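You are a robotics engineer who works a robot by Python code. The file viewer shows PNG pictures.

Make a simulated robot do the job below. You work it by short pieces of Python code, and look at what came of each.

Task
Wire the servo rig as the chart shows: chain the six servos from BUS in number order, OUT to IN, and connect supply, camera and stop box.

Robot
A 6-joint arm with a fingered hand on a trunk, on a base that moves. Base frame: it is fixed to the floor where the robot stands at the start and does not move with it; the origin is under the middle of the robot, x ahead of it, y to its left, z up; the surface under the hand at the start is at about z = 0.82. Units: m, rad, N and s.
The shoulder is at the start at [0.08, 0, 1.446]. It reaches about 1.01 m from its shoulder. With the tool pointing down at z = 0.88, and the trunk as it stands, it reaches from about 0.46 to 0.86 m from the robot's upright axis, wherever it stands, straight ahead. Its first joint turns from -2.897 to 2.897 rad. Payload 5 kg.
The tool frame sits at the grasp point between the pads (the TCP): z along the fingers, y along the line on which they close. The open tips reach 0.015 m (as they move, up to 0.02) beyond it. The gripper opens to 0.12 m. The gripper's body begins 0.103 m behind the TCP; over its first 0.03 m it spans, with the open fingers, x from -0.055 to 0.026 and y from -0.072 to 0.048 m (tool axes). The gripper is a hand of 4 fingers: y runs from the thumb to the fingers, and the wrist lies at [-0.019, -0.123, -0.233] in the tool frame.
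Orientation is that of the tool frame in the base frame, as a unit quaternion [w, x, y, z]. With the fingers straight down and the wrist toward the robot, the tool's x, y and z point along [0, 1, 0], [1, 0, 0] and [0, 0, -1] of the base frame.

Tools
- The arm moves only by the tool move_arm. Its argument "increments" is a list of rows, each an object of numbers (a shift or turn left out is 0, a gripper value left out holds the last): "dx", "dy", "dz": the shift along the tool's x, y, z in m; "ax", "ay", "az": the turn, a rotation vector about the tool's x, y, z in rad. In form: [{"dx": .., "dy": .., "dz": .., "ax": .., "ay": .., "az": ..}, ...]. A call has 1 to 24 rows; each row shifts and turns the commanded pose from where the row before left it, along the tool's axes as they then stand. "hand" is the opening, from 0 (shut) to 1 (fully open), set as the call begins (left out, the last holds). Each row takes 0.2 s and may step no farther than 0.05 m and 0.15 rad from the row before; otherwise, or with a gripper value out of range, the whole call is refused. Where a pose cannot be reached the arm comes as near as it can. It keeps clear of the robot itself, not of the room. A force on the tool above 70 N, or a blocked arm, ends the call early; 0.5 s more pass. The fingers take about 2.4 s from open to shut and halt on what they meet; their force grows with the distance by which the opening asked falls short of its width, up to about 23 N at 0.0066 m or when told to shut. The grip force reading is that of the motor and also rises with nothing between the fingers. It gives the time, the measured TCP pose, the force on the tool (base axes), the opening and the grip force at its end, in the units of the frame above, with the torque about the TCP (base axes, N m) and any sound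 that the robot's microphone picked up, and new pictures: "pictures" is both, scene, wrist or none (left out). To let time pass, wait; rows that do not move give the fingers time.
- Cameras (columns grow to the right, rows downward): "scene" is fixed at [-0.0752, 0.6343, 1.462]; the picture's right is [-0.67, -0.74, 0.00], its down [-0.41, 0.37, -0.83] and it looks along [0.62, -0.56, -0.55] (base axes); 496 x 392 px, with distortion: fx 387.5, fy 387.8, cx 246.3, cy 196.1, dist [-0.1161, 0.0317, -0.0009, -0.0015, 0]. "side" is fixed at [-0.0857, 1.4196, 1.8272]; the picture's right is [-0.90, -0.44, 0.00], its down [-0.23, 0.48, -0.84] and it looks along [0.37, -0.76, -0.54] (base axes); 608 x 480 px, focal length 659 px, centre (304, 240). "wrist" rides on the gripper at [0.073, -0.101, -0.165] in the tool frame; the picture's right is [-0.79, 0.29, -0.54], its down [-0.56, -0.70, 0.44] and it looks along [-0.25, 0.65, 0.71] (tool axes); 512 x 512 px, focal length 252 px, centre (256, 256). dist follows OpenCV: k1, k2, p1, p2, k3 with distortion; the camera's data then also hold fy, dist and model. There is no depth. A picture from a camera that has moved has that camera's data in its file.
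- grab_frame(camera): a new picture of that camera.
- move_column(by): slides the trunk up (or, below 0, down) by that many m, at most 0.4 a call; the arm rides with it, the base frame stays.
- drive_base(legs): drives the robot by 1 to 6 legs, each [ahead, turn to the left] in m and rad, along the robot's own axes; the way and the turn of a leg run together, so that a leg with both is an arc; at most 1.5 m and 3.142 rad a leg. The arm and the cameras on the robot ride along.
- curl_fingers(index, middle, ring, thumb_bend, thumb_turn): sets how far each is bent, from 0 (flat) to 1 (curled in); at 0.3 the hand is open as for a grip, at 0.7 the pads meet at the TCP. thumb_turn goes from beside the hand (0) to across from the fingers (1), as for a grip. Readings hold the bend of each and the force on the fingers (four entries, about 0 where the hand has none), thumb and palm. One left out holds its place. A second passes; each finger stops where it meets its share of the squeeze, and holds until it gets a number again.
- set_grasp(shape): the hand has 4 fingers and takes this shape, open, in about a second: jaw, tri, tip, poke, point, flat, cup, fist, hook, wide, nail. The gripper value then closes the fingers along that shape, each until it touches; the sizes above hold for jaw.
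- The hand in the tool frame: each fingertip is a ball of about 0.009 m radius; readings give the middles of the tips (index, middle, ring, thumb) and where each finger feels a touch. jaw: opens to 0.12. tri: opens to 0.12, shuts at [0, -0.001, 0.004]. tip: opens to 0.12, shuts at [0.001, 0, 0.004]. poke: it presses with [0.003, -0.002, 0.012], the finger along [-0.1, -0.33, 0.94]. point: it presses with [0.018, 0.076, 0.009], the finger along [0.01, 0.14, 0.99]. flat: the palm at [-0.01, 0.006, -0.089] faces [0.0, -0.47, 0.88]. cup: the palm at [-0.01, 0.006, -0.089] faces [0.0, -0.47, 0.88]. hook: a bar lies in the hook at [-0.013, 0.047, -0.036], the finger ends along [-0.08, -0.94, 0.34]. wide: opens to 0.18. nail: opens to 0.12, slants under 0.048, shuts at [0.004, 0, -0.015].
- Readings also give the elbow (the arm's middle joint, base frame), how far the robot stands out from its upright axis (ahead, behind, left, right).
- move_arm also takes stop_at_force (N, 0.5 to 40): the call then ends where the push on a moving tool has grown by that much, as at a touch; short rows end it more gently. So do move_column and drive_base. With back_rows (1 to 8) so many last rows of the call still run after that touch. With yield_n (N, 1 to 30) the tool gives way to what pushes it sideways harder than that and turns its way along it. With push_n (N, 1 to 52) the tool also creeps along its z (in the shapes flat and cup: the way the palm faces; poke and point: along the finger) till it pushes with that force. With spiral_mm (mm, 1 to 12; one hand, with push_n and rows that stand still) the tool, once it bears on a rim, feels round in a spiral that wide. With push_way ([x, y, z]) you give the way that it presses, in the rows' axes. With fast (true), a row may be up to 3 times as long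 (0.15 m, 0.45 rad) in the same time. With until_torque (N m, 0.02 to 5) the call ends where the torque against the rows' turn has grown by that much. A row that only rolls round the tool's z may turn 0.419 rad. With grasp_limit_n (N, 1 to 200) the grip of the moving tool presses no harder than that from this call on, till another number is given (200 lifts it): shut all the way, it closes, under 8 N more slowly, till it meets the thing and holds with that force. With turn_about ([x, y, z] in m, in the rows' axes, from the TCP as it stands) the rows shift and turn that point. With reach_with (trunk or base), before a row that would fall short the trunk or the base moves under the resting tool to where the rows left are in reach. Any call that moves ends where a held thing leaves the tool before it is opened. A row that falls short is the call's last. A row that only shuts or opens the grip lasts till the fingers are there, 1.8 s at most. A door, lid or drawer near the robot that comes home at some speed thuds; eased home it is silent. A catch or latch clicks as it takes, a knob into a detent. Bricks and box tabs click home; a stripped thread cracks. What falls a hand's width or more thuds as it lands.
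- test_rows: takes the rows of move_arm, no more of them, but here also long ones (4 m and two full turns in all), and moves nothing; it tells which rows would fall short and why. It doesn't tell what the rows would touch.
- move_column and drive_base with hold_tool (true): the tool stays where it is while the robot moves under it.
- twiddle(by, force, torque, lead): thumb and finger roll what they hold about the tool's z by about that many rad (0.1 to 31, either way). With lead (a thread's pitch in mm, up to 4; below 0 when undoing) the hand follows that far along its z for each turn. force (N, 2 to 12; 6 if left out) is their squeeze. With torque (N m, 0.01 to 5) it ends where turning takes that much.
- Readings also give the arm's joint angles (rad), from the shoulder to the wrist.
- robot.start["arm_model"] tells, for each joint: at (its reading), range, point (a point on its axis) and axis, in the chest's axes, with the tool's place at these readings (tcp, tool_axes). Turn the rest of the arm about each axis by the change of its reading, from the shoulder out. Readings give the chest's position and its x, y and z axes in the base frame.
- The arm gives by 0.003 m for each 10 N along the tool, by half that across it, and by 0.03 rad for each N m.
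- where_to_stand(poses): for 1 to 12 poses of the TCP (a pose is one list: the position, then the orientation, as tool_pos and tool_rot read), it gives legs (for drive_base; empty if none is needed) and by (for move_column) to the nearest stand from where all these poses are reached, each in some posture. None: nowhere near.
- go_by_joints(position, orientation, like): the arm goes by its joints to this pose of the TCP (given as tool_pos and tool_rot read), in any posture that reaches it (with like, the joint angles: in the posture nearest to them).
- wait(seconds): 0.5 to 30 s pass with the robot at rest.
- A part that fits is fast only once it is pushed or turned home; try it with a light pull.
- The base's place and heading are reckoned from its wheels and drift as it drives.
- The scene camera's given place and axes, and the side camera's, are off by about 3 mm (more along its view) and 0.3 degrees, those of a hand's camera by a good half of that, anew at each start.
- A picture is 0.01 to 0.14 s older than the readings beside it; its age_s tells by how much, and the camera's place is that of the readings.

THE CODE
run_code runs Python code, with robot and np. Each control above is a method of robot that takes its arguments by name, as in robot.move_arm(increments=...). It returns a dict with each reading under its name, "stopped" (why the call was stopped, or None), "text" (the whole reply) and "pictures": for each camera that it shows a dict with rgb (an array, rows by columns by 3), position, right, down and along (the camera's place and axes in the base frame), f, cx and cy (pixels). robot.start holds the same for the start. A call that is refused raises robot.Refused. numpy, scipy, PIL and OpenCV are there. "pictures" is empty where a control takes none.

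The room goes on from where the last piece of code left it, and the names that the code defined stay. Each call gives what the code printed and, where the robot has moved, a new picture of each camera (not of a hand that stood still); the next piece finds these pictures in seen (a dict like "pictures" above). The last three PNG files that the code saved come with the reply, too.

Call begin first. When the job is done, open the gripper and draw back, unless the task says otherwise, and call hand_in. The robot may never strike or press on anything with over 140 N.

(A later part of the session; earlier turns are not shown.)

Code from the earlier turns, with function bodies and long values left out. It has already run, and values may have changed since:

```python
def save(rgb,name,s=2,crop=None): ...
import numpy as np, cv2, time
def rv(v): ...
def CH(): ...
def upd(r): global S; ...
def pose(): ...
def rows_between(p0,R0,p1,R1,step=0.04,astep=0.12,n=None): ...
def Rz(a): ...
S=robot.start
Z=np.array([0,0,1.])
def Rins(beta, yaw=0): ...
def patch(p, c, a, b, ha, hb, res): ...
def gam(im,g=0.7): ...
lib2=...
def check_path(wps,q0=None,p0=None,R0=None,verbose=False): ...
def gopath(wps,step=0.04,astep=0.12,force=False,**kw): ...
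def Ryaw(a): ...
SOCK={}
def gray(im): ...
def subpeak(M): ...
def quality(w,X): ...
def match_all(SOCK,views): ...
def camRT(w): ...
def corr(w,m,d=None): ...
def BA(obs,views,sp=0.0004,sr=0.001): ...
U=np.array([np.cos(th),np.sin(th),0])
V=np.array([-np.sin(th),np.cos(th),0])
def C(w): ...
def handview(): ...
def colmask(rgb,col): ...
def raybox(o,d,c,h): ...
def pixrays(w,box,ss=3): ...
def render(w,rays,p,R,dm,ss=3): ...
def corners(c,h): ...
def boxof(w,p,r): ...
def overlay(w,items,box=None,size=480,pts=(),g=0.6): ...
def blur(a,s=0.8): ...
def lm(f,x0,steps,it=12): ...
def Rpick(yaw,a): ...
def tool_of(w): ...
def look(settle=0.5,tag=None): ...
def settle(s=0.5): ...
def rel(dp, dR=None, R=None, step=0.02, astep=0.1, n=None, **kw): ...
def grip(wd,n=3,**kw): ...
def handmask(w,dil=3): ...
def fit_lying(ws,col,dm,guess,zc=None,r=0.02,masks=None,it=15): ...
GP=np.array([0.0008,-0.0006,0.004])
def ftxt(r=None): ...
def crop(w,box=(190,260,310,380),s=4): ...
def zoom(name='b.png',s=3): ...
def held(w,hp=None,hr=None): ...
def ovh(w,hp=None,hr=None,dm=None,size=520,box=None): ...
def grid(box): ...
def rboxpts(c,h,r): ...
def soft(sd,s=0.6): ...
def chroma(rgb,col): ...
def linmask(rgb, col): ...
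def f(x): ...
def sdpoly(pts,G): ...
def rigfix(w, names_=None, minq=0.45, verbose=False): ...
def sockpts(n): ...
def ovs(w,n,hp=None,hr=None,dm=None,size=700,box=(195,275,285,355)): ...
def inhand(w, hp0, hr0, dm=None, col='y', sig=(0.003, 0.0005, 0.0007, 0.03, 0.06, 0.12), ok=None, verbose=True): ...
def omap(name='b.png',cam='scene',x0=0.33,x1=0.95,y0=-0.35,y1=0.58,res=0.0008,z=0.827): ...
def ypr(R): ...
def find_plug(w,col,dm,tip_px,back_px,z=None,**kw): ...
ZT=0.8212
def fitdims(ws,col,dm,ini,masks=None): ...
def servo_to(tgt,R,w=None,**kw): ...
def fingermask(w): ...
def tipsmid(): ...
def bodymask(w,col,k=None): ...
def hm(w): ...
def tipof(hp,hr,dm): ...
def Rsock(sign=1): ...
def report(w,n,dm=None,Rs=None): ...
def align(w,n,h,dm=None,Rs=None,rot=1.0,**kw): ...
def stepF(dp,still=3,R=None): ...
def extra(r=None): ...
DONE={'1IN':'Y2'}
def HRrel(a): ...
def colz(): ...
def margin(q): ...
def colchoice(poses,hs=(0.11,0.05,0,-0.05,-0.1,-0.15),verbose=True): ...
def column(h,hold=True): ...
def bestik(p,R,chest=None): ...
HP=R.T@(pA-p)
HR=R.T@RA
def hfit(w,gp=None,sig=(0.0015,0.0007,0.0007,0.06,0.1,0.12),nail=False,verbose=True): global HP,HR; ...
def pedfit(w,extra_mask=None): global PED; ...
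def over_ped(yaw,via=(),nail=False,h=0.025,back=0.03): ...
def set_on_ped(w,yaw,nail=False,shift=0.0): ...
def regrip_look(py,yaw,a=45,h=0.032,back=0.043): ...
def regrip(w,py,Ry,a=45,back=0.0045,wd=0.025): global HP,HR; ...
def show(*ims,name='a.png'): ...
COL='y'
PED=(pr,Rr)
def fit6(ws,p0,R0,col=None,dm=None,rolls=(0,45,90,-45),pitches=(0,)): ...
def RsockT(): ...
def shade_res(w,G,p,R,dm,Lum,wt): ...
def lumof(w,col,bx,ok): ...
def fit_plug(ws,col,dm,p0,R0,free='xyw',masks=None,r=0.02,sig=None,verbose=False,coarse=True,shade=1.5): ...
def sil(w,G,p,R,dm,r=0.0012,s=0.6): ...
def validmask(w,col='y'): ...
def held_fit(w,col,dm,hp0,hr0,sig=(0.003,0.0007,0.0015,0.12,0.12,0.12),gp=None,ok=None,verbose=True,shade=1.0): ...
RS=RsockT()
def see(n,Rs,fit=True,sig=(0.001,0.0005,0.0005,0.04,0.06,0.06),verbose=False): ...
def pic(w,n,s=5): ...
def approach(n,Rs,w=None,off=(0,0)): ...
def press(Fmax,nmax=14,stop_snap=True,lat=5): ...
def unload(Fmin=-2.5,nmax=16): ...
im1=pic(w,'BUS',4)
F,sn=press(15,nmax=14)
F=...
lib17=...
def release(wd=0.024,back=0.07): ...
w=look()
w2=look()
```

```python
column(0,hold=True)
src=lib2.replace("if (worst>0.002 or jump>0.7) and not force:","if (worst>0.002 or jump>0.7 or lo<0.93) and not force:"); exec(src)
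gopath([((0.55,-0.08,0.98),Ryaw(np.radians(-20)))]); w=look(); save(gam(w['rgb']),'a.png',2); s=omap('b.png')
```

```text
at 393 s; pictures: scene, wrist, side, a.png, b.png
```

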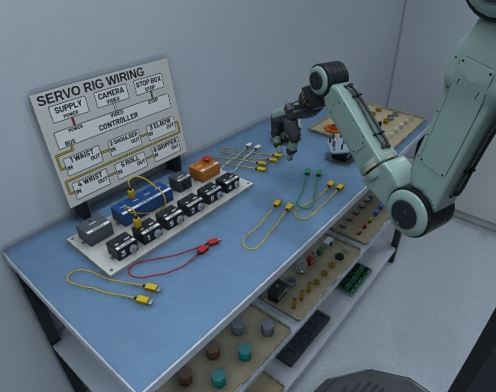

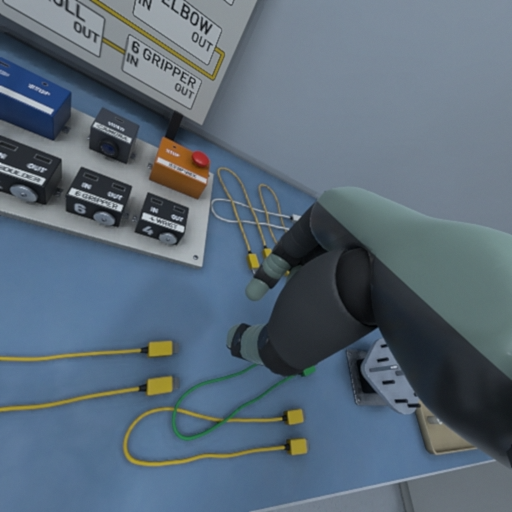

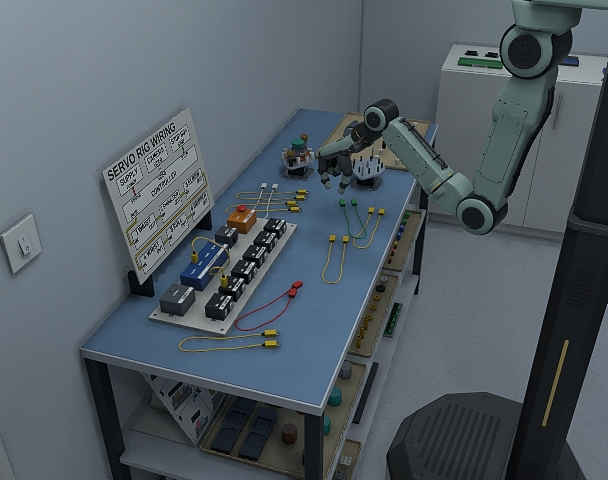

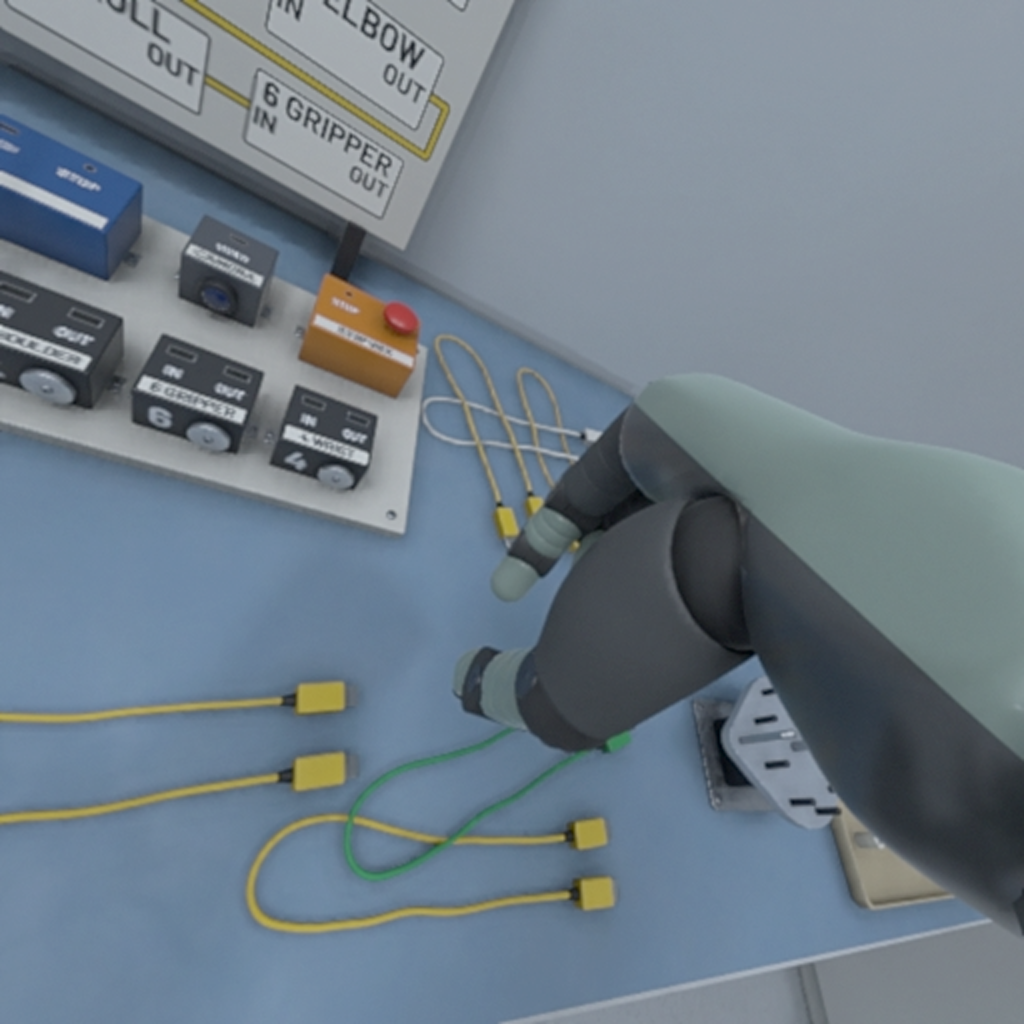

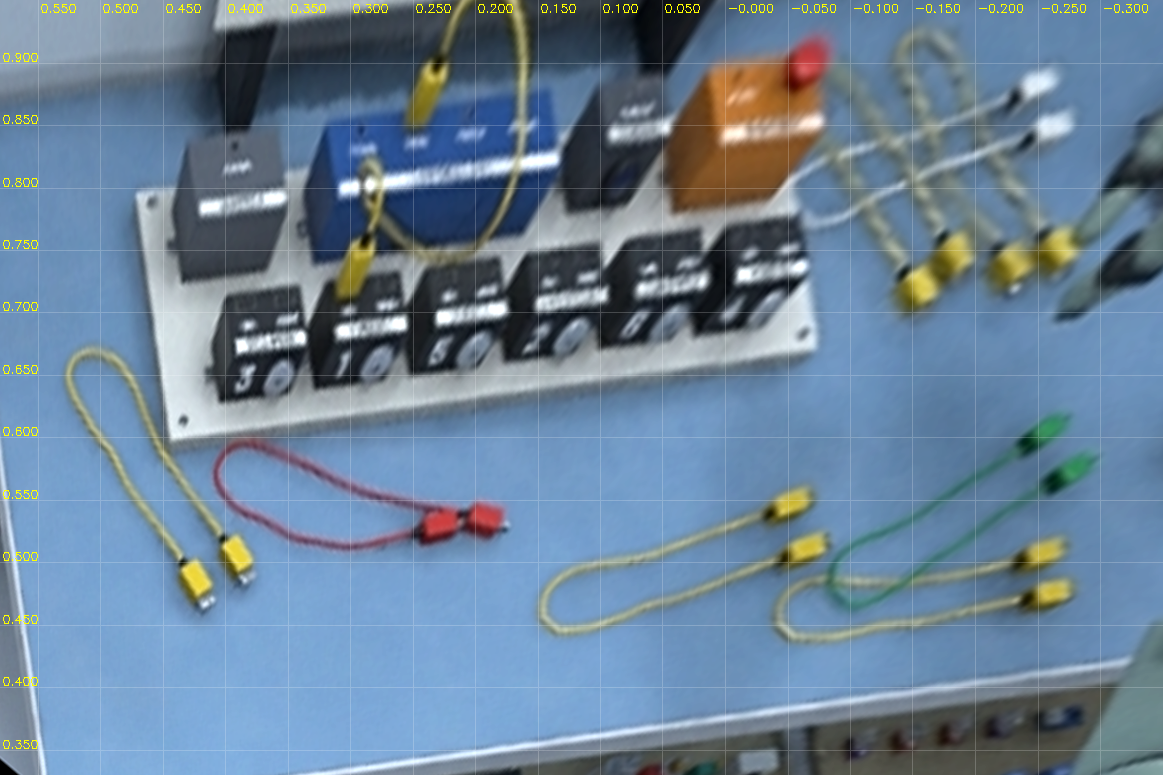

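```python
DY=(0.0246,0.0148,0.0112,0.0087,0.012,0.0045); DYT=(DY[0],DY[2],DY[1],DY[3],DY[5],DY[4]); DM=DY
pa,Ra,c=find_plug(w,'y',DY,(177,348),(148,349),masks=[hm(w)]); print(pa,ypr(Ra),c)
pb,Rb,c=find_plug(w,'y',DY,(178,383),(147,387),masks=[hm(w)]); print(pb,ypr(Rb),c)
ya=np.radians(ypr(Ra)[0])
print(colchoice([(pa+Z*0.008,Rpick(ya,0)),(pa+Z*0.05,Rpick(ya,0)),((0.58,0.0,0.86),Rpick(0.3,0)),(PED[0]+Z*0.012,Rpick(1.57,np.radians(45)))],hs=(0.11,0.08,0.05,0)))
cp,cR=CH()
for h in (0.08,0.05): print(bestik(pa+Z*0.008,Rpick(ya,0),(cp+[0,0,h],cR)))
```

```text
[ 0.5411 -0.049   0.8268] [-72.4879  -0.       0.    ] 12.440853324490298
[ 0.5049 -0.0602  0.8268] [-73.0326  -0.       0.    ] 14.181125747702039
0.11 [-0.17  0.08  0.49  0.25]
0.08 [ 0.14 -0.25  0.48  0.22]
0.05 [ 0.01 -0.93  0.4   0.19]
0 [-1.1  -1.87  0.29  0.16]
0.11
(array([-0.0109,  0.6007,  0.    ,  0.6499, -0.1843, -1.8706,  2.8489]), 8.007788032798175e-13)
(array([-0.011 ,  0.5492,  0.    ,  0.8364, -0.1941, -2.0032,  2.8217]), 2.1907661384050888e-07)
at 393 s; pictures: none, as the robot has not moved
```

```python
lib18=r'''
def top_hover(p,R,a=0,h=0.03,back=0.028,via=()):
    yaw=np.arctan2(R[1,0],R[0,0]); Rp=Rpick(yaw,np.radians(a)); d=Rz(yaw)[:,0]
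    gopath(list(via)+[(p+Z*h-d*back-Rp@GP,Rp)],step=0.03,astep=0.12); w=look()
    p2,R2,c=fit_plug([w],COL,DM,p,R,masks=[fingermask(w)]); print('plug',p2,ypr(R2).round(1),'moved %.1f'%(np.linalg.norm(p2-p)*1000),'cost %.0f'%c)
    return w,p2,R2,overlay(w,[(p2,R2,DM)],size=360)
def top_pick(w,p,R,a=0,back=0.004,wd=0.022,lift=0.02,side=0.0,lim=12):
    global HP,HR
    grip(wd,2)
    yaw=np.arctan2(R[1,0],R[0,0]); Rp=Rpick(yaw,np.radians(a)); d=Rz(yaw)[:,0]
    def tg(p,h): 
        t=p-d*back+Rp[:,1]*side; t[2]=ZT+h; return t-Rp@GP
    servo_to(tg(p,0.026),Rp,w,step=0.01); w=look()
    servo_to(tg(p,0.017),Rp,w,step=0.004,stop_at_force=3); w=look()
    p,R,c=fit_plug([w],COL,DM,p,R,masks=[fingermask(w)],coarse=False)
    servo_to(tg(p,0.016),Rp,w,step=0.004); settle()
    rel([0,0,-0.010],step=0.0015,stop_at_force=4); w=look()
    p,R,c=fit_plug([w],COL,DM,p,R,masks=[fingermask(w)],coarse=False); pt,Rt=tool_of(w); HP=Rt.T@(p-pt); HR=Rt.T@R
    print('plug centre from pinch (mm, plug axes)',(HR.T@(HP-GP)*1000).round(1),'pinch height %.1f'%(((pt+Rt@GP)[2]-ZT)*1000),'ff',S['finger forces'])
    im0=ovh(w,dm=DM,size=360,box=(210,275,285,350))
    upd(robot.move_arm(increments=[{}]*8,hand=0,grasp_limit_n=lim,push_n=4))
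    rel([0,0,lift],step=0.004); w=look(); ftxt()
    off=HR.T@(HP-GP); HP=GP+HR@np.array([off[0],0.0003,off[2]])
    hfit(w,sig=(0.001,0.0007,0.0005,0.06,0.1,0.1))
    return w,np.hstack([im0,ovh(w,dm=DM,size=360,box=(210,275,285,350))])
'''
exec(lib18)
column(0.09)
w,p_,R_,im1=top_hover(pa,Ra,h=0.032,via=[((0.55,-0.03,0.90),Rpick(np.radians(20),0)),((0.545,-0.025,0.87),Rpick(np.radians(-30),0))])
w,im2=top_pick(w,p_,R_,side=-0.0005,lift=0.015); show(im1,im2)
```

```text
plug [ 0.5425 -0.05    0.8268] [-71.4  -0.    0. ] moved 1.8 cost 31
plug centre from pinch (mm, plug axes) [ 3.  -1.6 -5.4] pinch height 11.0 ff [0.3, 0.0, 0.0, 0.1, 0.0, 0.1]
t 412.7 pos [0.5417, -0.0463, 0.8484] F [0.19, 0.02, 0.01] M [0.03, 0.03, 0.04] w 0.0107 gf 11.8 ff [11.1, 0.0, 0.0, 0.0, 11.1, 0.0] tips [0.0015, 0.0146, 0.0058] [-0.0007, -0.0156, 0.003] touch [[0.0015, 0.0076, 0.0047], None, None, [0.0001, -0.0076, 0.0043]] stop None []
held mm [1.22 0.85 0.04] deg [ 1.7 -5.5  1.5] cost 355
at 413 s; pictures: scene, wrist, side, a.png
```

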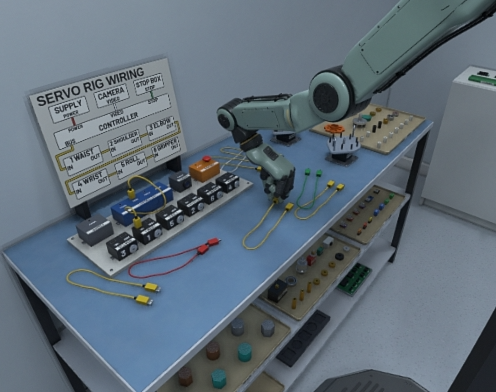

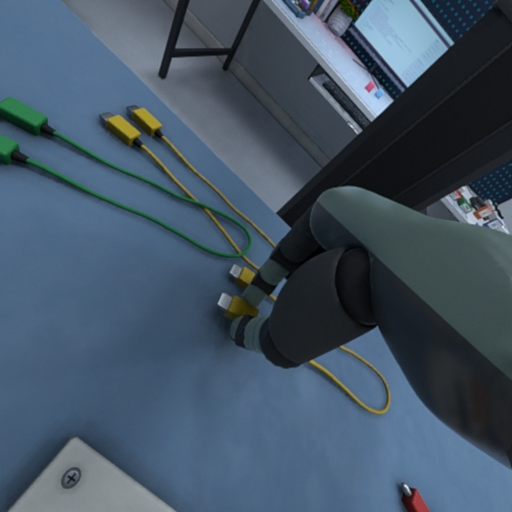

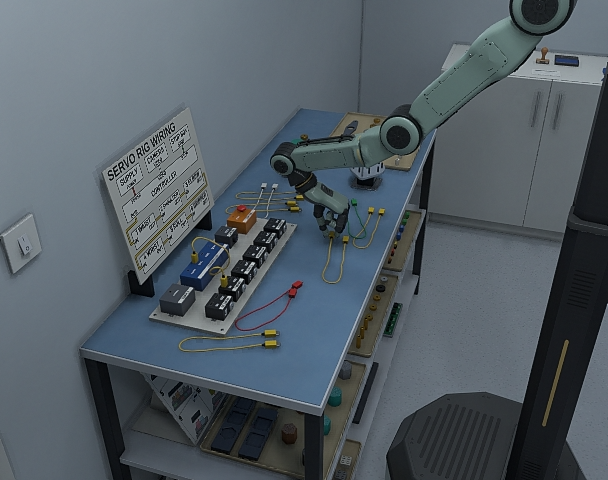

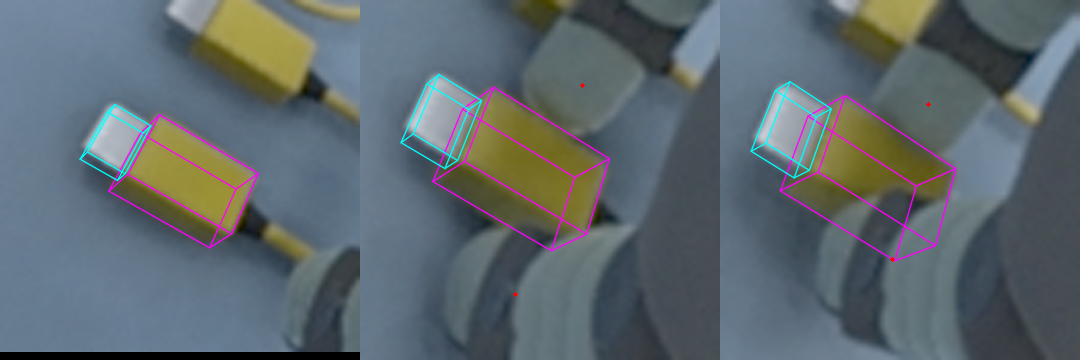

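```python
def wp(x,y,z,hd): 
    R=Rz(np.radians(hd))@HR.T; return (np.array([x,y,z])-R@HP,R)
HR=HRrel(0)@rv([0,np.radians(-2),np.radians(2)])
w,im=over_ped(np.radians(88),via=[wp(0.565,-0.07,0.845,-30),wp(0.59,-0.05,0.848,30),wp(0.585,0.01,0.85,90),wp(0.545,0.10,0.855,100)],h=0.02)
ftxt(); show(im); zoom()
```

```text
held mm [0.08 0.24 0.09] deg [-0.4 -0.3 -0.9] cost 198
ped [0.5315 0.1944 0.8268] -105.9 moved 4.1 mm cost 29
t 424.3 pos [0.5364, 0.1567, 0.8695] F [-0.42, -0.08, -0.34] M [0.01, 0.02, 0.01] w 0.0109 gf 12.1 ff [10.7, 0.0, 0.0, 0.1, 10.8, 0.0] tips [0.0015, 0.0146, 0.0058] [-0.0002, -0.0171, 0.0028] touch [[0.0021, 0.0076, 0.0047], None, None, [0.0001, -0.009, 0.0045]] stop None []
at 424 s; pictures: scene, wrist, side, a.png, b.png
```

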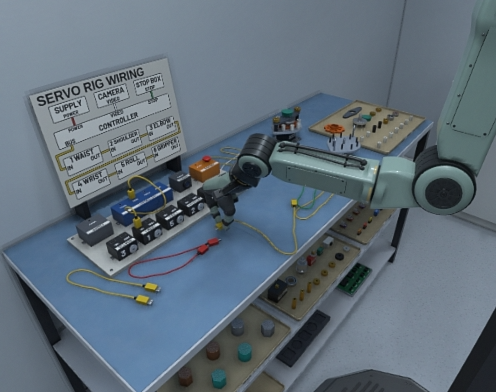

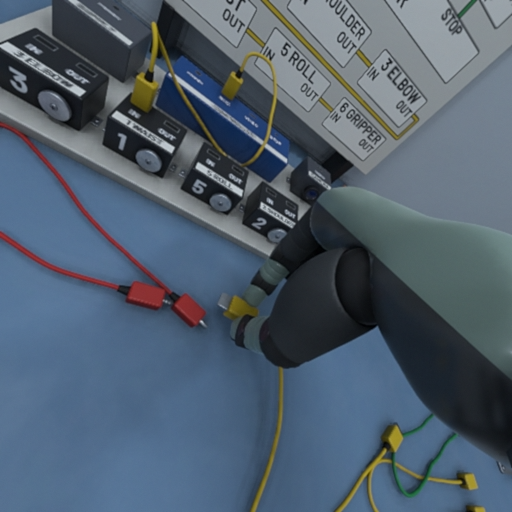

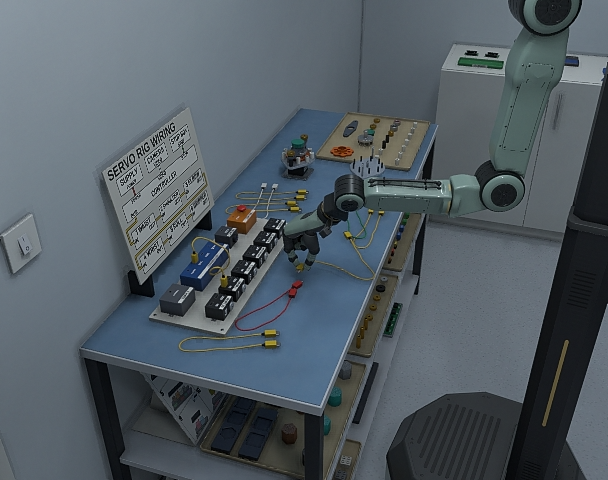

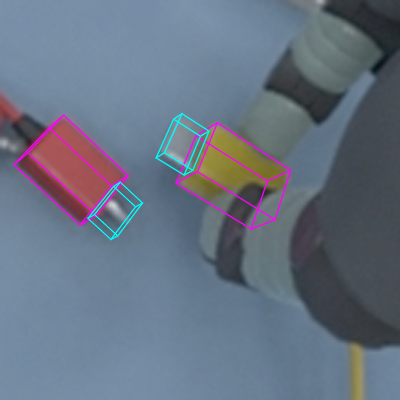

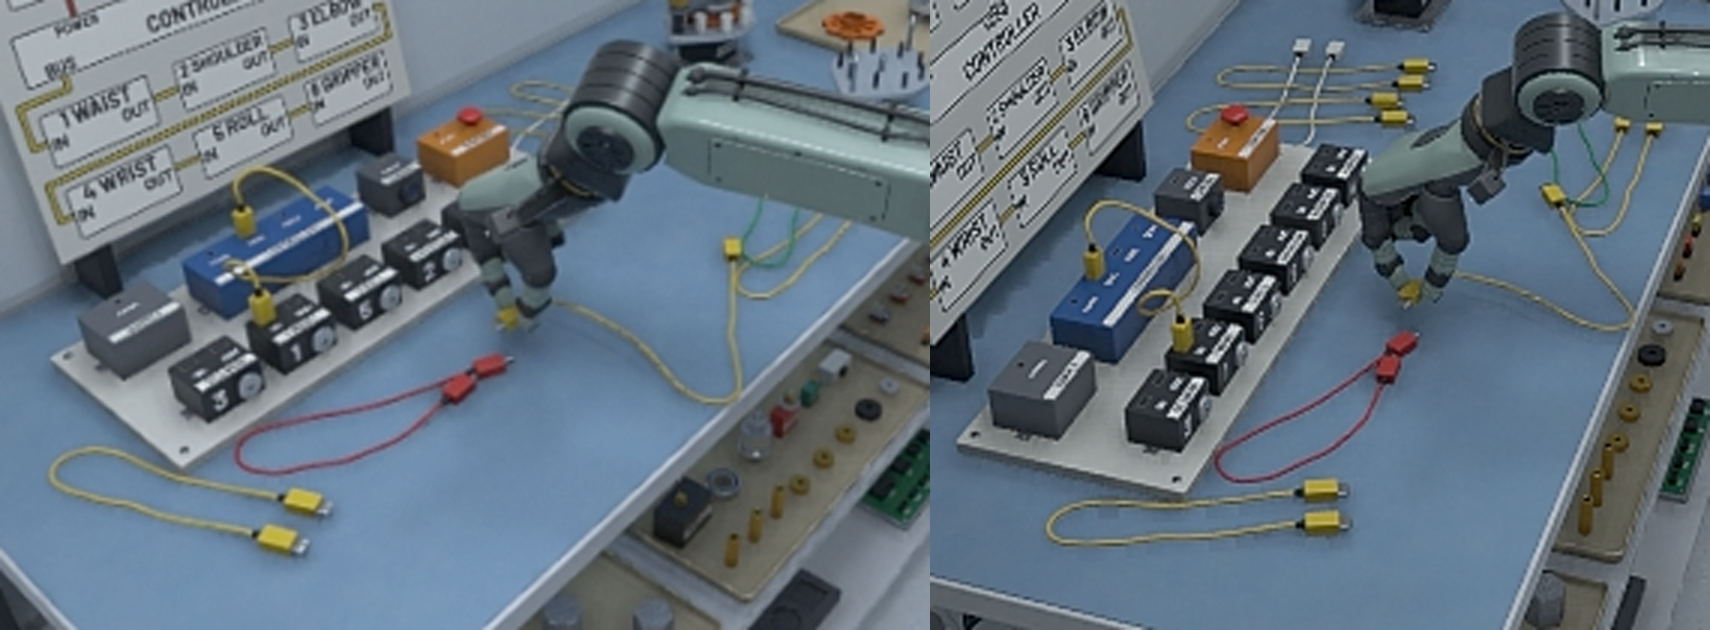

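```python
lib19=r'''
def touch_ped(w,yaw,shift=0.003):
    Rt=Rz(yaw)@HR.T; pt=PED[0]+Z*0.0113+Rz(yaw)[:,0]*shift
    servo_to(pt+Z*0.008-Rt@HP,Rt,w,step=0.01); w=look()
    servo_to(pt+Z*0.004-Rt@HP,Rt,w,step=0.01); settle()
    rel([0,0,-0.009],step=0.001,stop_at_force=2); w=look(); print('set down at',((held(w)[0]-pt)*1000).round(1),S['finger forces'])
    return w,pt,overlay(w,[held(w)+(DM,),PED+(DY,)],(205,275,285,355),size=360)
def rows_about(pivot_t,dp,w_t,n):
    # n rows that turn by w_t (tool axes) about a point of the tool and shift it by dp (base)
    p0,R0=pose(); rows=[]; c0=p0+R0@pivot_t; pa_,Ra_=p0,R0
    for i in range(1,n+1):
        Rb_=R0@rv(np.array(w_t)*i/n); pb_=c0+np.array(dp)*i/n-Rb_@pivot_t
        rows+=rows_between(pa_,Ra_,pb_,Rb_,n=1); pa_,Ra_=pb_,Rb_
    return rows
'''
exec(lib19)
yawT=np.radians(86)
w,pt,im1=touch_ped(w,yawT)
upd(robot.move_arm(increments=[{}]*5,hand=0,grasp_limit_n=2)); ftxt()
for i in range(9):
    F=stepF([0,0,-0.001]); p,R=pose(); hh=(p+R@GP)[2]-pt[2]; print(F.round(1),'%.1f'%(hh*1000),S['finger forces'],S['gripper_width'])
    if F[2]>7 or hh<0.0005: break
w=look(); p,R=tool_of(w); print((p+R@GP-pt)*1000)
show(im1,overlay(w,[(pt,Rz(yawT),DM),PED+(DY,)],(205,275,285,355),size=360),crop(w,(205,275,285,355),4.5))
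```

```text
set down at [ 0.3 -0.7  0.8] [11.6, 0.0, 0.1, 0.0, 11.7, 0.0]
t 430.9 pos [0.5336, 0.1911, 0.8472] F [0.24, 0.0, 1.13] M [0.01, -0.01, -0.01] w 0.0131 gf 2.5 ff [2.7, 0.0, 0.1, 0.1, 2.6, 0.0] tips [0.0023, 0.0155, 0.0045] [-0.0002, -0.0173, 0.0023] touch [[0.0028, 0.0081, 0.0048], None, None, [0.0002, -0.0083, 0.0028]] stop None []
[ 0.6 -1.   2.1] 4.3 [2.9, 0.0, 0.1, 0.0, 2.4, 0.1] 0.012
[ 0.4 -0.5  2.6] 3.9 [2.9, 0.0, 0.0, 0.0, 2.5, 0.0] 0.012
[0.  0.1 0.6] 1.6 [1.4, 0.0, 0.0, 0.0, 1.5, 0.1] 0.0112
[-0.1  0.3  0.8] 1.8 [1.7, 0.2, 0.0, 0.0, 1.9, 0.0] 0.0114
[-0.2 -0.5  1.6] 1.8 [1.5, 0.0, 0.0, 0.0, 1.7, 0.0] 0.0104
[-0.   0.2  0.6] -1.4 [1.0, 0.0, 0.0, 0.0, 1.3, 0.0] 0.0101
[ 1.8611 -5.0265 -1.3442]
at 437 s; pictures: scene, wrist, side, a.png
```

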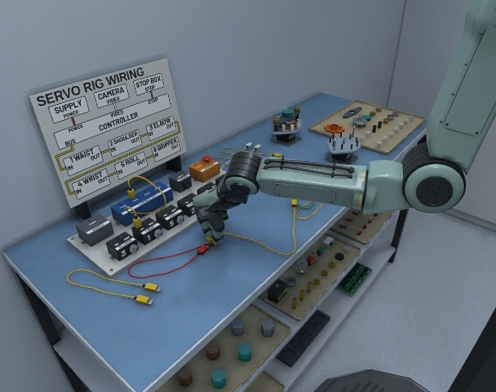

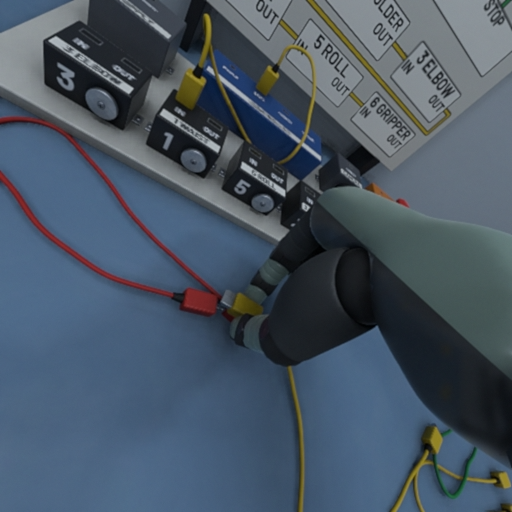

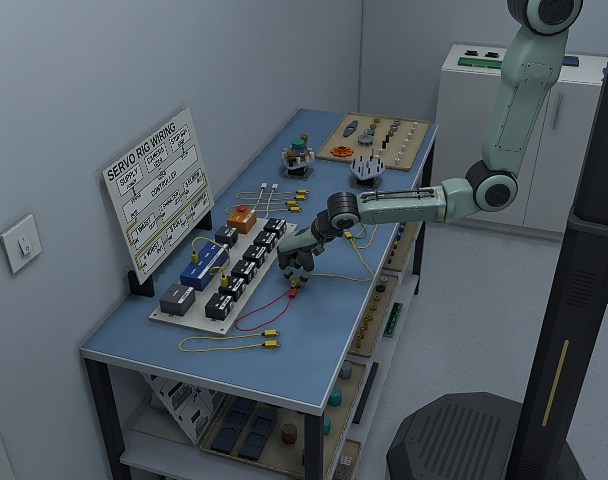

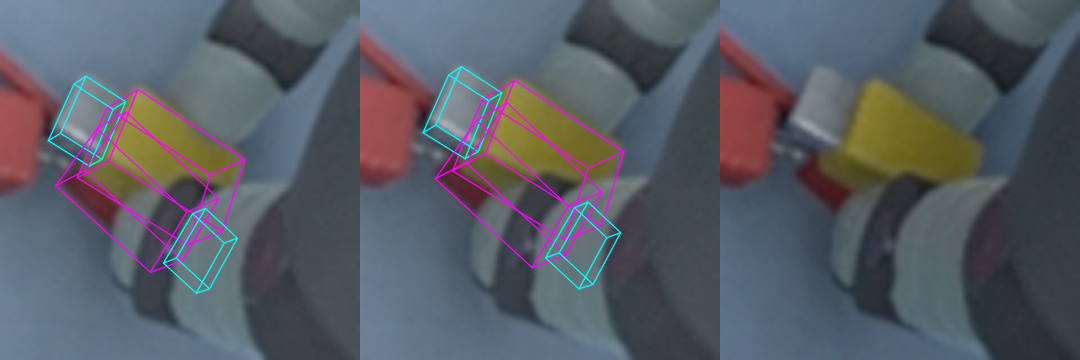

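```python
rows=rows_about(GP,[0,0,0.001],[0,np.radians(46),0],14)
upd(robot.move_arm(increments=rows,stop_at_force=5)); ftxt(); w=look(); p,R=tool_of(w); print((p+R@GP-pt)*1000)
out=[]
for pit in (0,-20):
    py,Ry,c=fit_plug([w],'y',DM,pt,Rz(yawT)@rv([0,np.radians(pit),0]),free='xywp',masks=[1-validmask(w)],coarse=False); print(py-pt,ypr(Ry),c); out.append(overlay(w,[(py,Ry,DM)],(205,275,285,355),size=400))
show(*out,crop(w,(205,275,285,355),5)); zoom()
```

```text
t 440.3 pos [0.5328, 0.188, 0.8408] F [0.5, -0.3, 0.3] M [0.02, 0.0, 0.02] w 0.0117 gf 1.8 ff [0.8, 0.0, 0.1, 0.0, 0.9, 0.0] tips [0.0028, 0.0137, 0.0054] [0.001, -0.0136, 0.003] touch [[0.0016, 0.0079, 0.0039], None, None, [0.0001, -0.0086, 0.003]] stop None []
[ 0.6778 -5.9351  0.1257]
[ 0.0023 -0.0007  0.    ] [89.5686 -8.6329 -0.    ] 35.72185294587509
[ 0.0023 -0.0007  0.    ] [89.4958 -8.6836  0.    ] 35.41761261766698
at 441 s; pictures: scene, wrist, side, a.png, b.png
```

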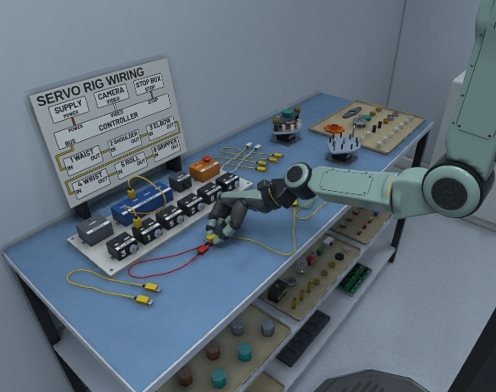

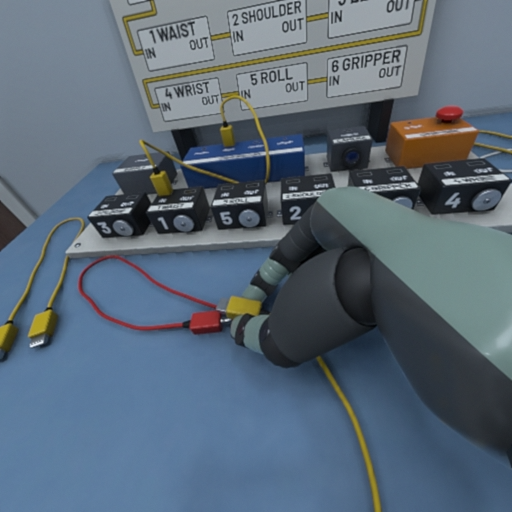

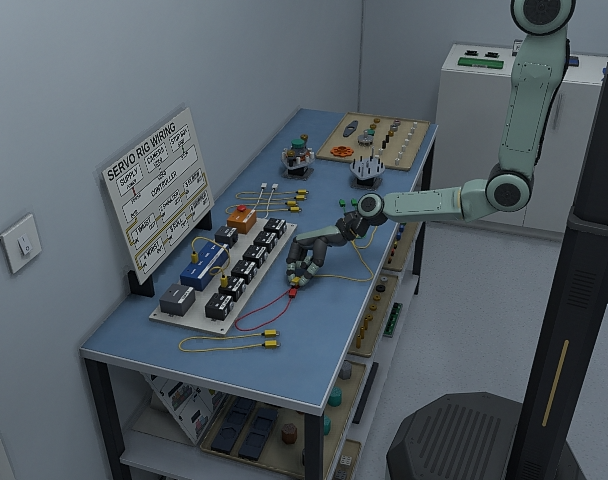

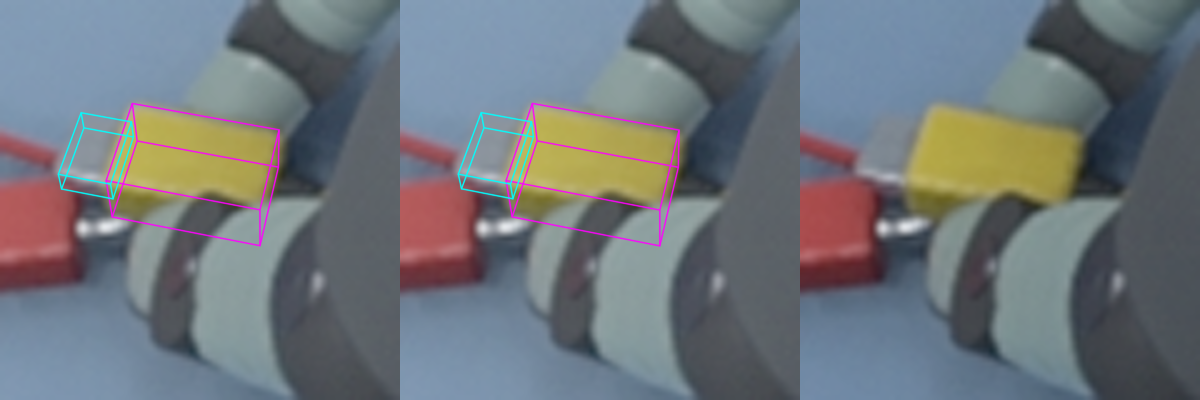

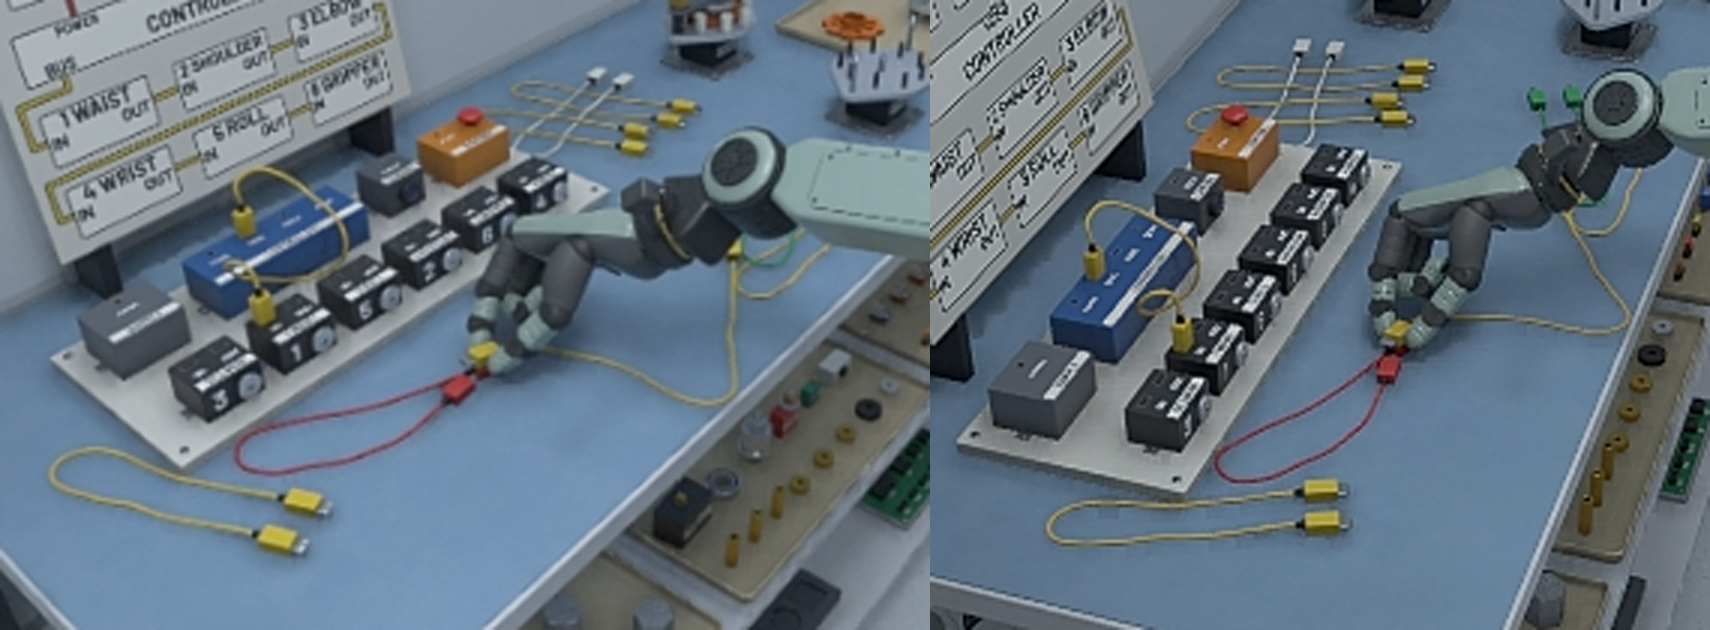

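```python
lib20=r'''
def tighten_lift(py,Ry,w):
    global HP,HR
    p,R=tool_of(w); HP=R.T@(py-p); HR=R.T@Ry
    upd(robot.move_arm(increments=[{}]*5,hand=0,grasp_limit_n=200))
    rel([0,0,0.03],step=0.006); w=look()
    off=HR.T@(HP-GP); print('centre from pinch',(off*1000).round(1)); HP=GP+HR@np.array([off[0],0.0003,np.clip(off[2],-0.002,0.002)])
    hfit(w,sig=(0.001,0.0005,0.0005,0.05,0.06,0.08)); print('a_rel %.1f'%np.degrees(np.arctan2(HR[2,0],HR[0,0])),'gf',S['gripper_force'])
    return w
def to_socket(n,Rs,via=(),h=0.03,**kw):
    Ri=Rs@HR.T
    gopath(list(via)+[(SOCK[n]+Z*h-Ri@tipof(HP,HR,DM),Ri)],step=0.02,astep=0.08,**kw)
    w=look(); align(w,n,0.012,Rs=Rs,step=0.006,stop_at_force=3)
    if S['stopped']: print('touched early'); ftxt()
    w,t,e=see(n,Rs,sig=(0.001,0.0005,0.0005,0.04,0.06,0.1),verbose=True)
    return w
'''
exec(lib20)
w=tighten_lift(py,Ry,w); im1=ovh(w,dm=DM,size=400,box=(210,280,285,355))
RS=Rsock(); column(0)
w=to_socket('2IN',RS,via=[((0.55,0.17,0.91),Rpick(np.radians(140),np.radians(10))),((0.61,0.165,0.93),Rins(np.radians(30)))])
show(im1,pic(w,'2IN')); zoom()
```

```text
centre from pinch [ 5.1 -1.5 -0.9]
held mm [ 0.03 -0.8   0.84] deg [-4.1  1.7 -3.6] cost 861
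a_rel 36.3 gf 22.8
rigfix [('2OUT', 0.86), ('6IN', 0.78), ('6OUT', 0.94)] [-0.69 -0.85 -0.71] 0.1
held mm [0.85 0.14 0.03] deg [ 0.5  4.8 -6.9] cost 1107
tip-socket uvz mm [ 2.87  4.07 11.99] tilt about u,v,z deg [ 7.1 -5.  -0.7]
at 457 s; pictures: scene, wrist, side, a.png, b.png
```

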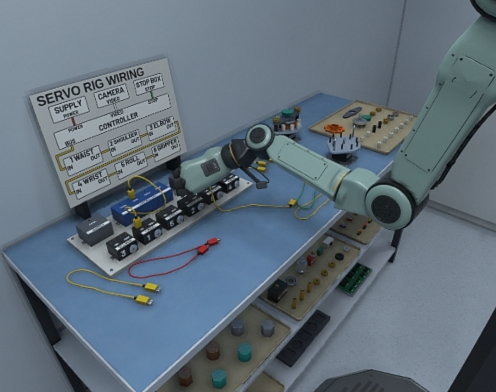

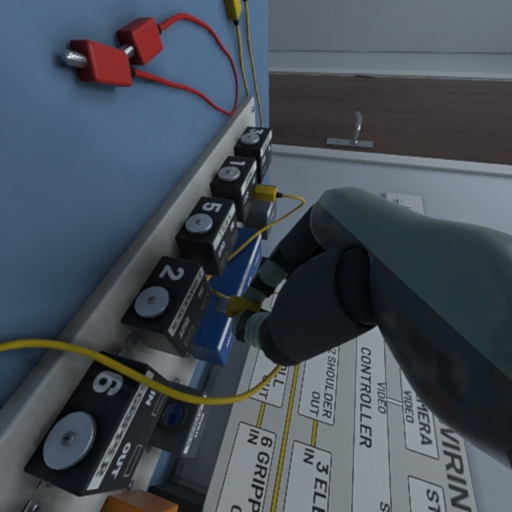

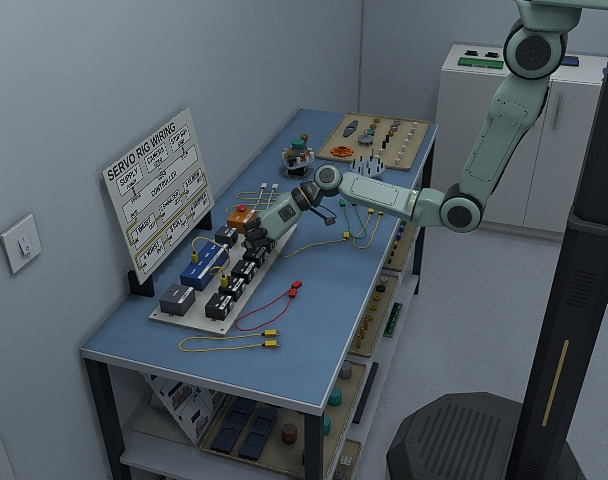

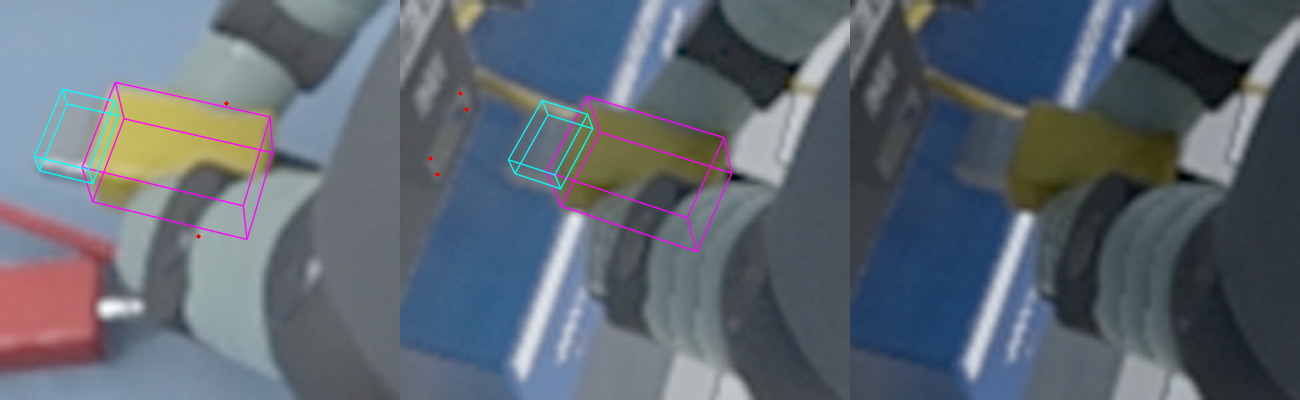

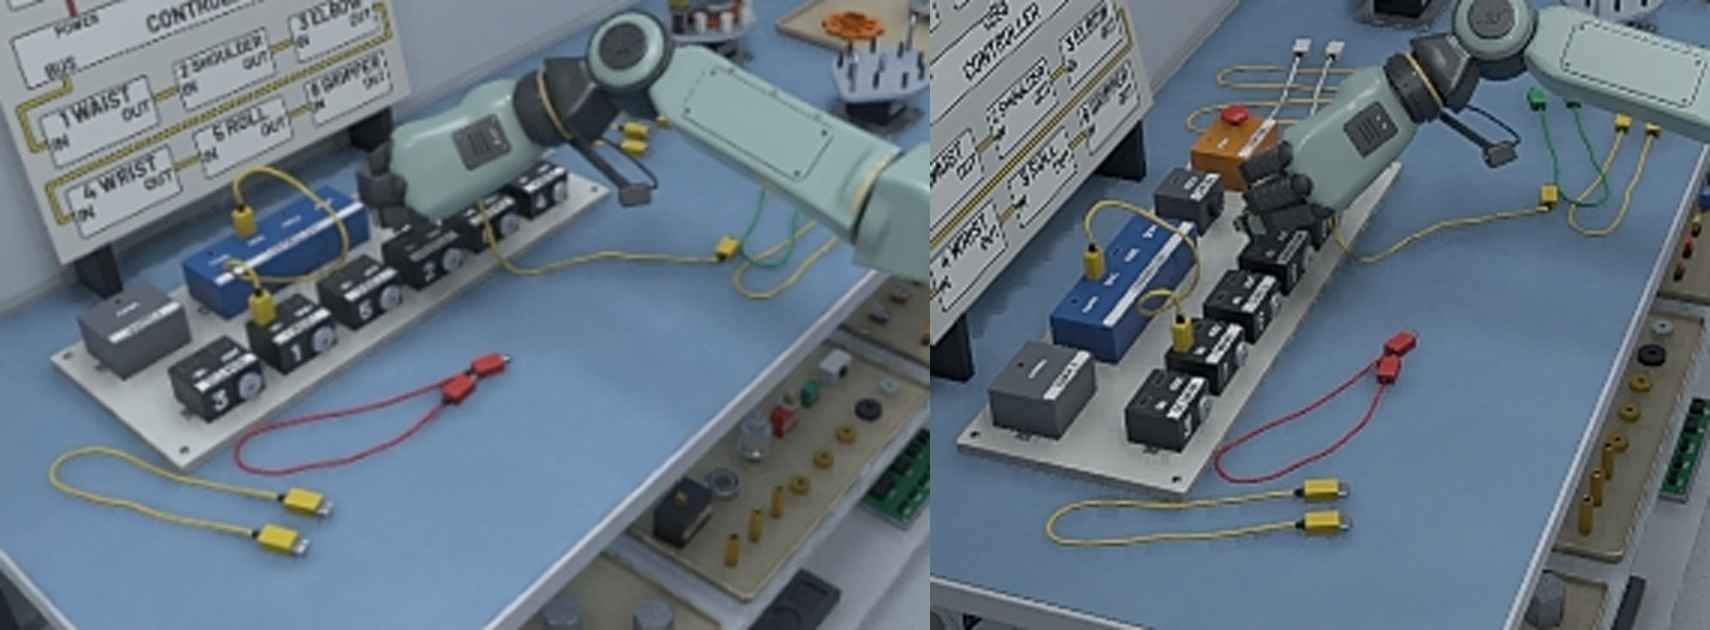

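```python
lib21=r'''
def thinmask(w,col,k=5):
    h=(colmask(w['rgb'],col)>0.45).astype(np.uint8); op=cv2.morphologyEx(h,cv2.MORPH_OPEN,np.ones((k,k),np.uint8))
    thin=h&(1-cv2.dilate(op,np.ones((4,4),np.uint8)))
    return cv2.dilate(thin,np.ones((5,5),np.uint8))&(1-cv2.erode(op,np.ones((3,3),np.uint8)))
ZONE=np.zeros((512,512),np.uint8); cv2.fillPoly(ZONE,[np.array([[226,345],[227,321],[233,314],[240,310],[247,308],[266,309],[270,300],[274,280],[300,280],[300,345]])],1)
def held_fit(w,col,dm,hp0,hr0,sig=(0.003,0.0007,0.0015,0.12,0.12,0.12),gp=None,ok=None,verbose=True,shade=1.0):
    gp=hp0 if gp is None else gp
    p,R=tool_of(w); bx=boxof(w,p+R@hp0,0.016); G=grid(bx); sl=np.s_[bx[1]:bx[3],bx[0]:bx[2]]; M=linmask(w['rgb'],col)[sl]
    ok=(1-thinmask(w,col).astype(np.float32))[sl]; zone=ZONE[sl]>0
    sig=np.array(sig); Lum,wt=lumof(w,col,bx,ok)
    def mk(x):
        dR=hr0@rv(x[3:])@hr0.T
        return gp+dR@(hp0-gp)+hr0@x[:3], dR@hr0
    def f(x,s):
        hp,hr=mk(x); e=((sil(w,G,p+R@hp,R@hr,dm,r=0.001)[0]-M)*ok).astype(np.float32); e=np.where(zone,np.minimum(e,0),e)
        return np.r_[(blur(e,s) if s else e).ravel()/0.4,x/sig,(shade*shade_res(w,G,p+R@hp,R@hr,dm,Lum,wt)/0.4 if not s else [])]
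    x=np.zeros(6)
    for s in (2,0):
        hp,hr=mk(x); m0=(sil(w,G,p+R@hp,R@hr,dm,r=0.001)[0]>0.3).astype(np.uint8); ok=ok*cv2.dilate(m0,np.ones((11,11) if s else (5,5),np.uint8))
        if not s: wt=wt*m0
        x,r=lm(lambda x:f(x,s),x,[1e-4]*3+[0.01]*3,12)
    if verbose: print('held mm',(x[:3]*1000).round(2),'deg',np.degrees(x[3:]).round(1),'cost %.0f'%(r@r))
    return mk(x)
def tipsline(n=1):
    t=np.array(S['fingertips']); d=t[0]-t[3]; e=HR.T@d
    return np.degrees([np.arctan2(e[0],-e[1]),np.arctan2(e[2],-e[1])]).round(1)
'''
exec(lib21); ftxt()
HR=HRrel(np.radians(37)); HP=GP+HR@np.array([0.005,0.0003,-0.0005]); print('tips line (yaw,roll)',tipsline())
hfit(w,sig=(0.001,0.001,0.001,0.15,0.1,0.1)); print(tipsline(),HR.T@(HP-GP)); report(w,'2IN')
show(ovs(w,'2IN',dm=DM,size=780,box=(205,290,270,335))[:540],crop(w,(205,290,270,335),12))
```

```text
t 456.5 pos [0.6873, 0.173, 0.9061] F [-0.28, 0.23, 0.09] M [-0.02, 0.0, -0.04] w 0.0085 gf 23.1 ff [20.3, 0.0, 0.0, 0.0, 20.3, 0.0] tips [0.0021, 0.0111, 0.0045] [0.0014, -0.0119, 0.0029] touch [[0.0019, 0.0081, 0.004], None, None, [0.001, -0.008, 0.0032]] stop None []
tips line (yaw,roll) [ 3.8 -2.1]
held mm [ 0.06 -0.29  1.26] deg [ 1.  -5.9  0.4] cost 156
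[ 3.2 -1.5] [0.0052 0.     0.0008]
tip-socket uvz mm [-2.51  0.97 12.64] tilt about u,v,z deg [ 0.9  5.  -5. ]
at 457 s; pictures: a.png
```

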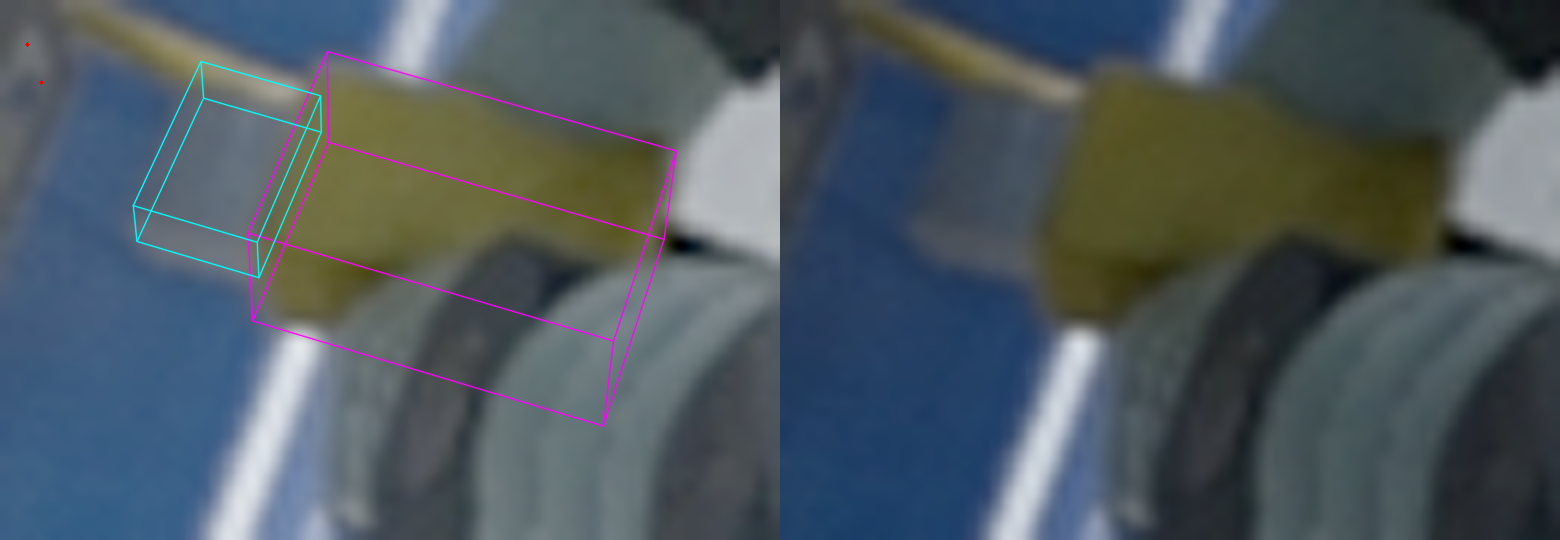

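```python
lib21=lib21.replace("zone=ZONE[sl]>0","zn=ZONE.copy(); ci=proj(w,p+R@np.array(S['fingertips'][0])); cv2.circle(zn,(int(round(ci[0])),int(round(ci[1]))),13,1,-1); zone=zn[sl]>0")
exec(lib21)
for a0 in (37,44):
    HR=HRrel(np.radians(a0))@rv([0,0,np.radians(3)]); HP=GP+HR@np.array([0.005,0.0003,-0.0005])
    hfit(w,sig=(0.001,0.001,0.001,0.1,0.08,0.08)); print(tipsline(),HR.T@(HP-GP),np.degrees(np.arctan2(HR[2,0],HR[0,0]))); report(w,'2IN')
    if a0==37: im=ovs(w,'2IN',dm=DM,size=780,box=(205,290,270,335))[:540]; keep=(HP,HR)
show(im,ovs(w,'2IN',dm=DM,size=780,box=(205,290,270,335))[:540])
```

```text
held mm [-0.26 -0.61  2.32] deg [ 1.1 -4.5  0.2] cost 131
[ 0.5 -1.1] [ 0.0049 -0.0003  0.0018] 32.46310576898436
tip-socket uvz mm [-3.01  0.08 12.9 ] tilt about u,v,z deg [-2.   3.7 -5.3]
held mm [-0.55 -0.61  2.31] deg [  0.7 -10.4  -0.2] cost 136
[ 1.  -1.1] [ 0.0049 -0.0003  0.0019] 33.5586125146223
tip-socket uvz mm [-2.54  0.25 12.89] tilt about u,v,z deg [-1.5  2.6 -5.3]
at 457 s; pictures: a.png
```

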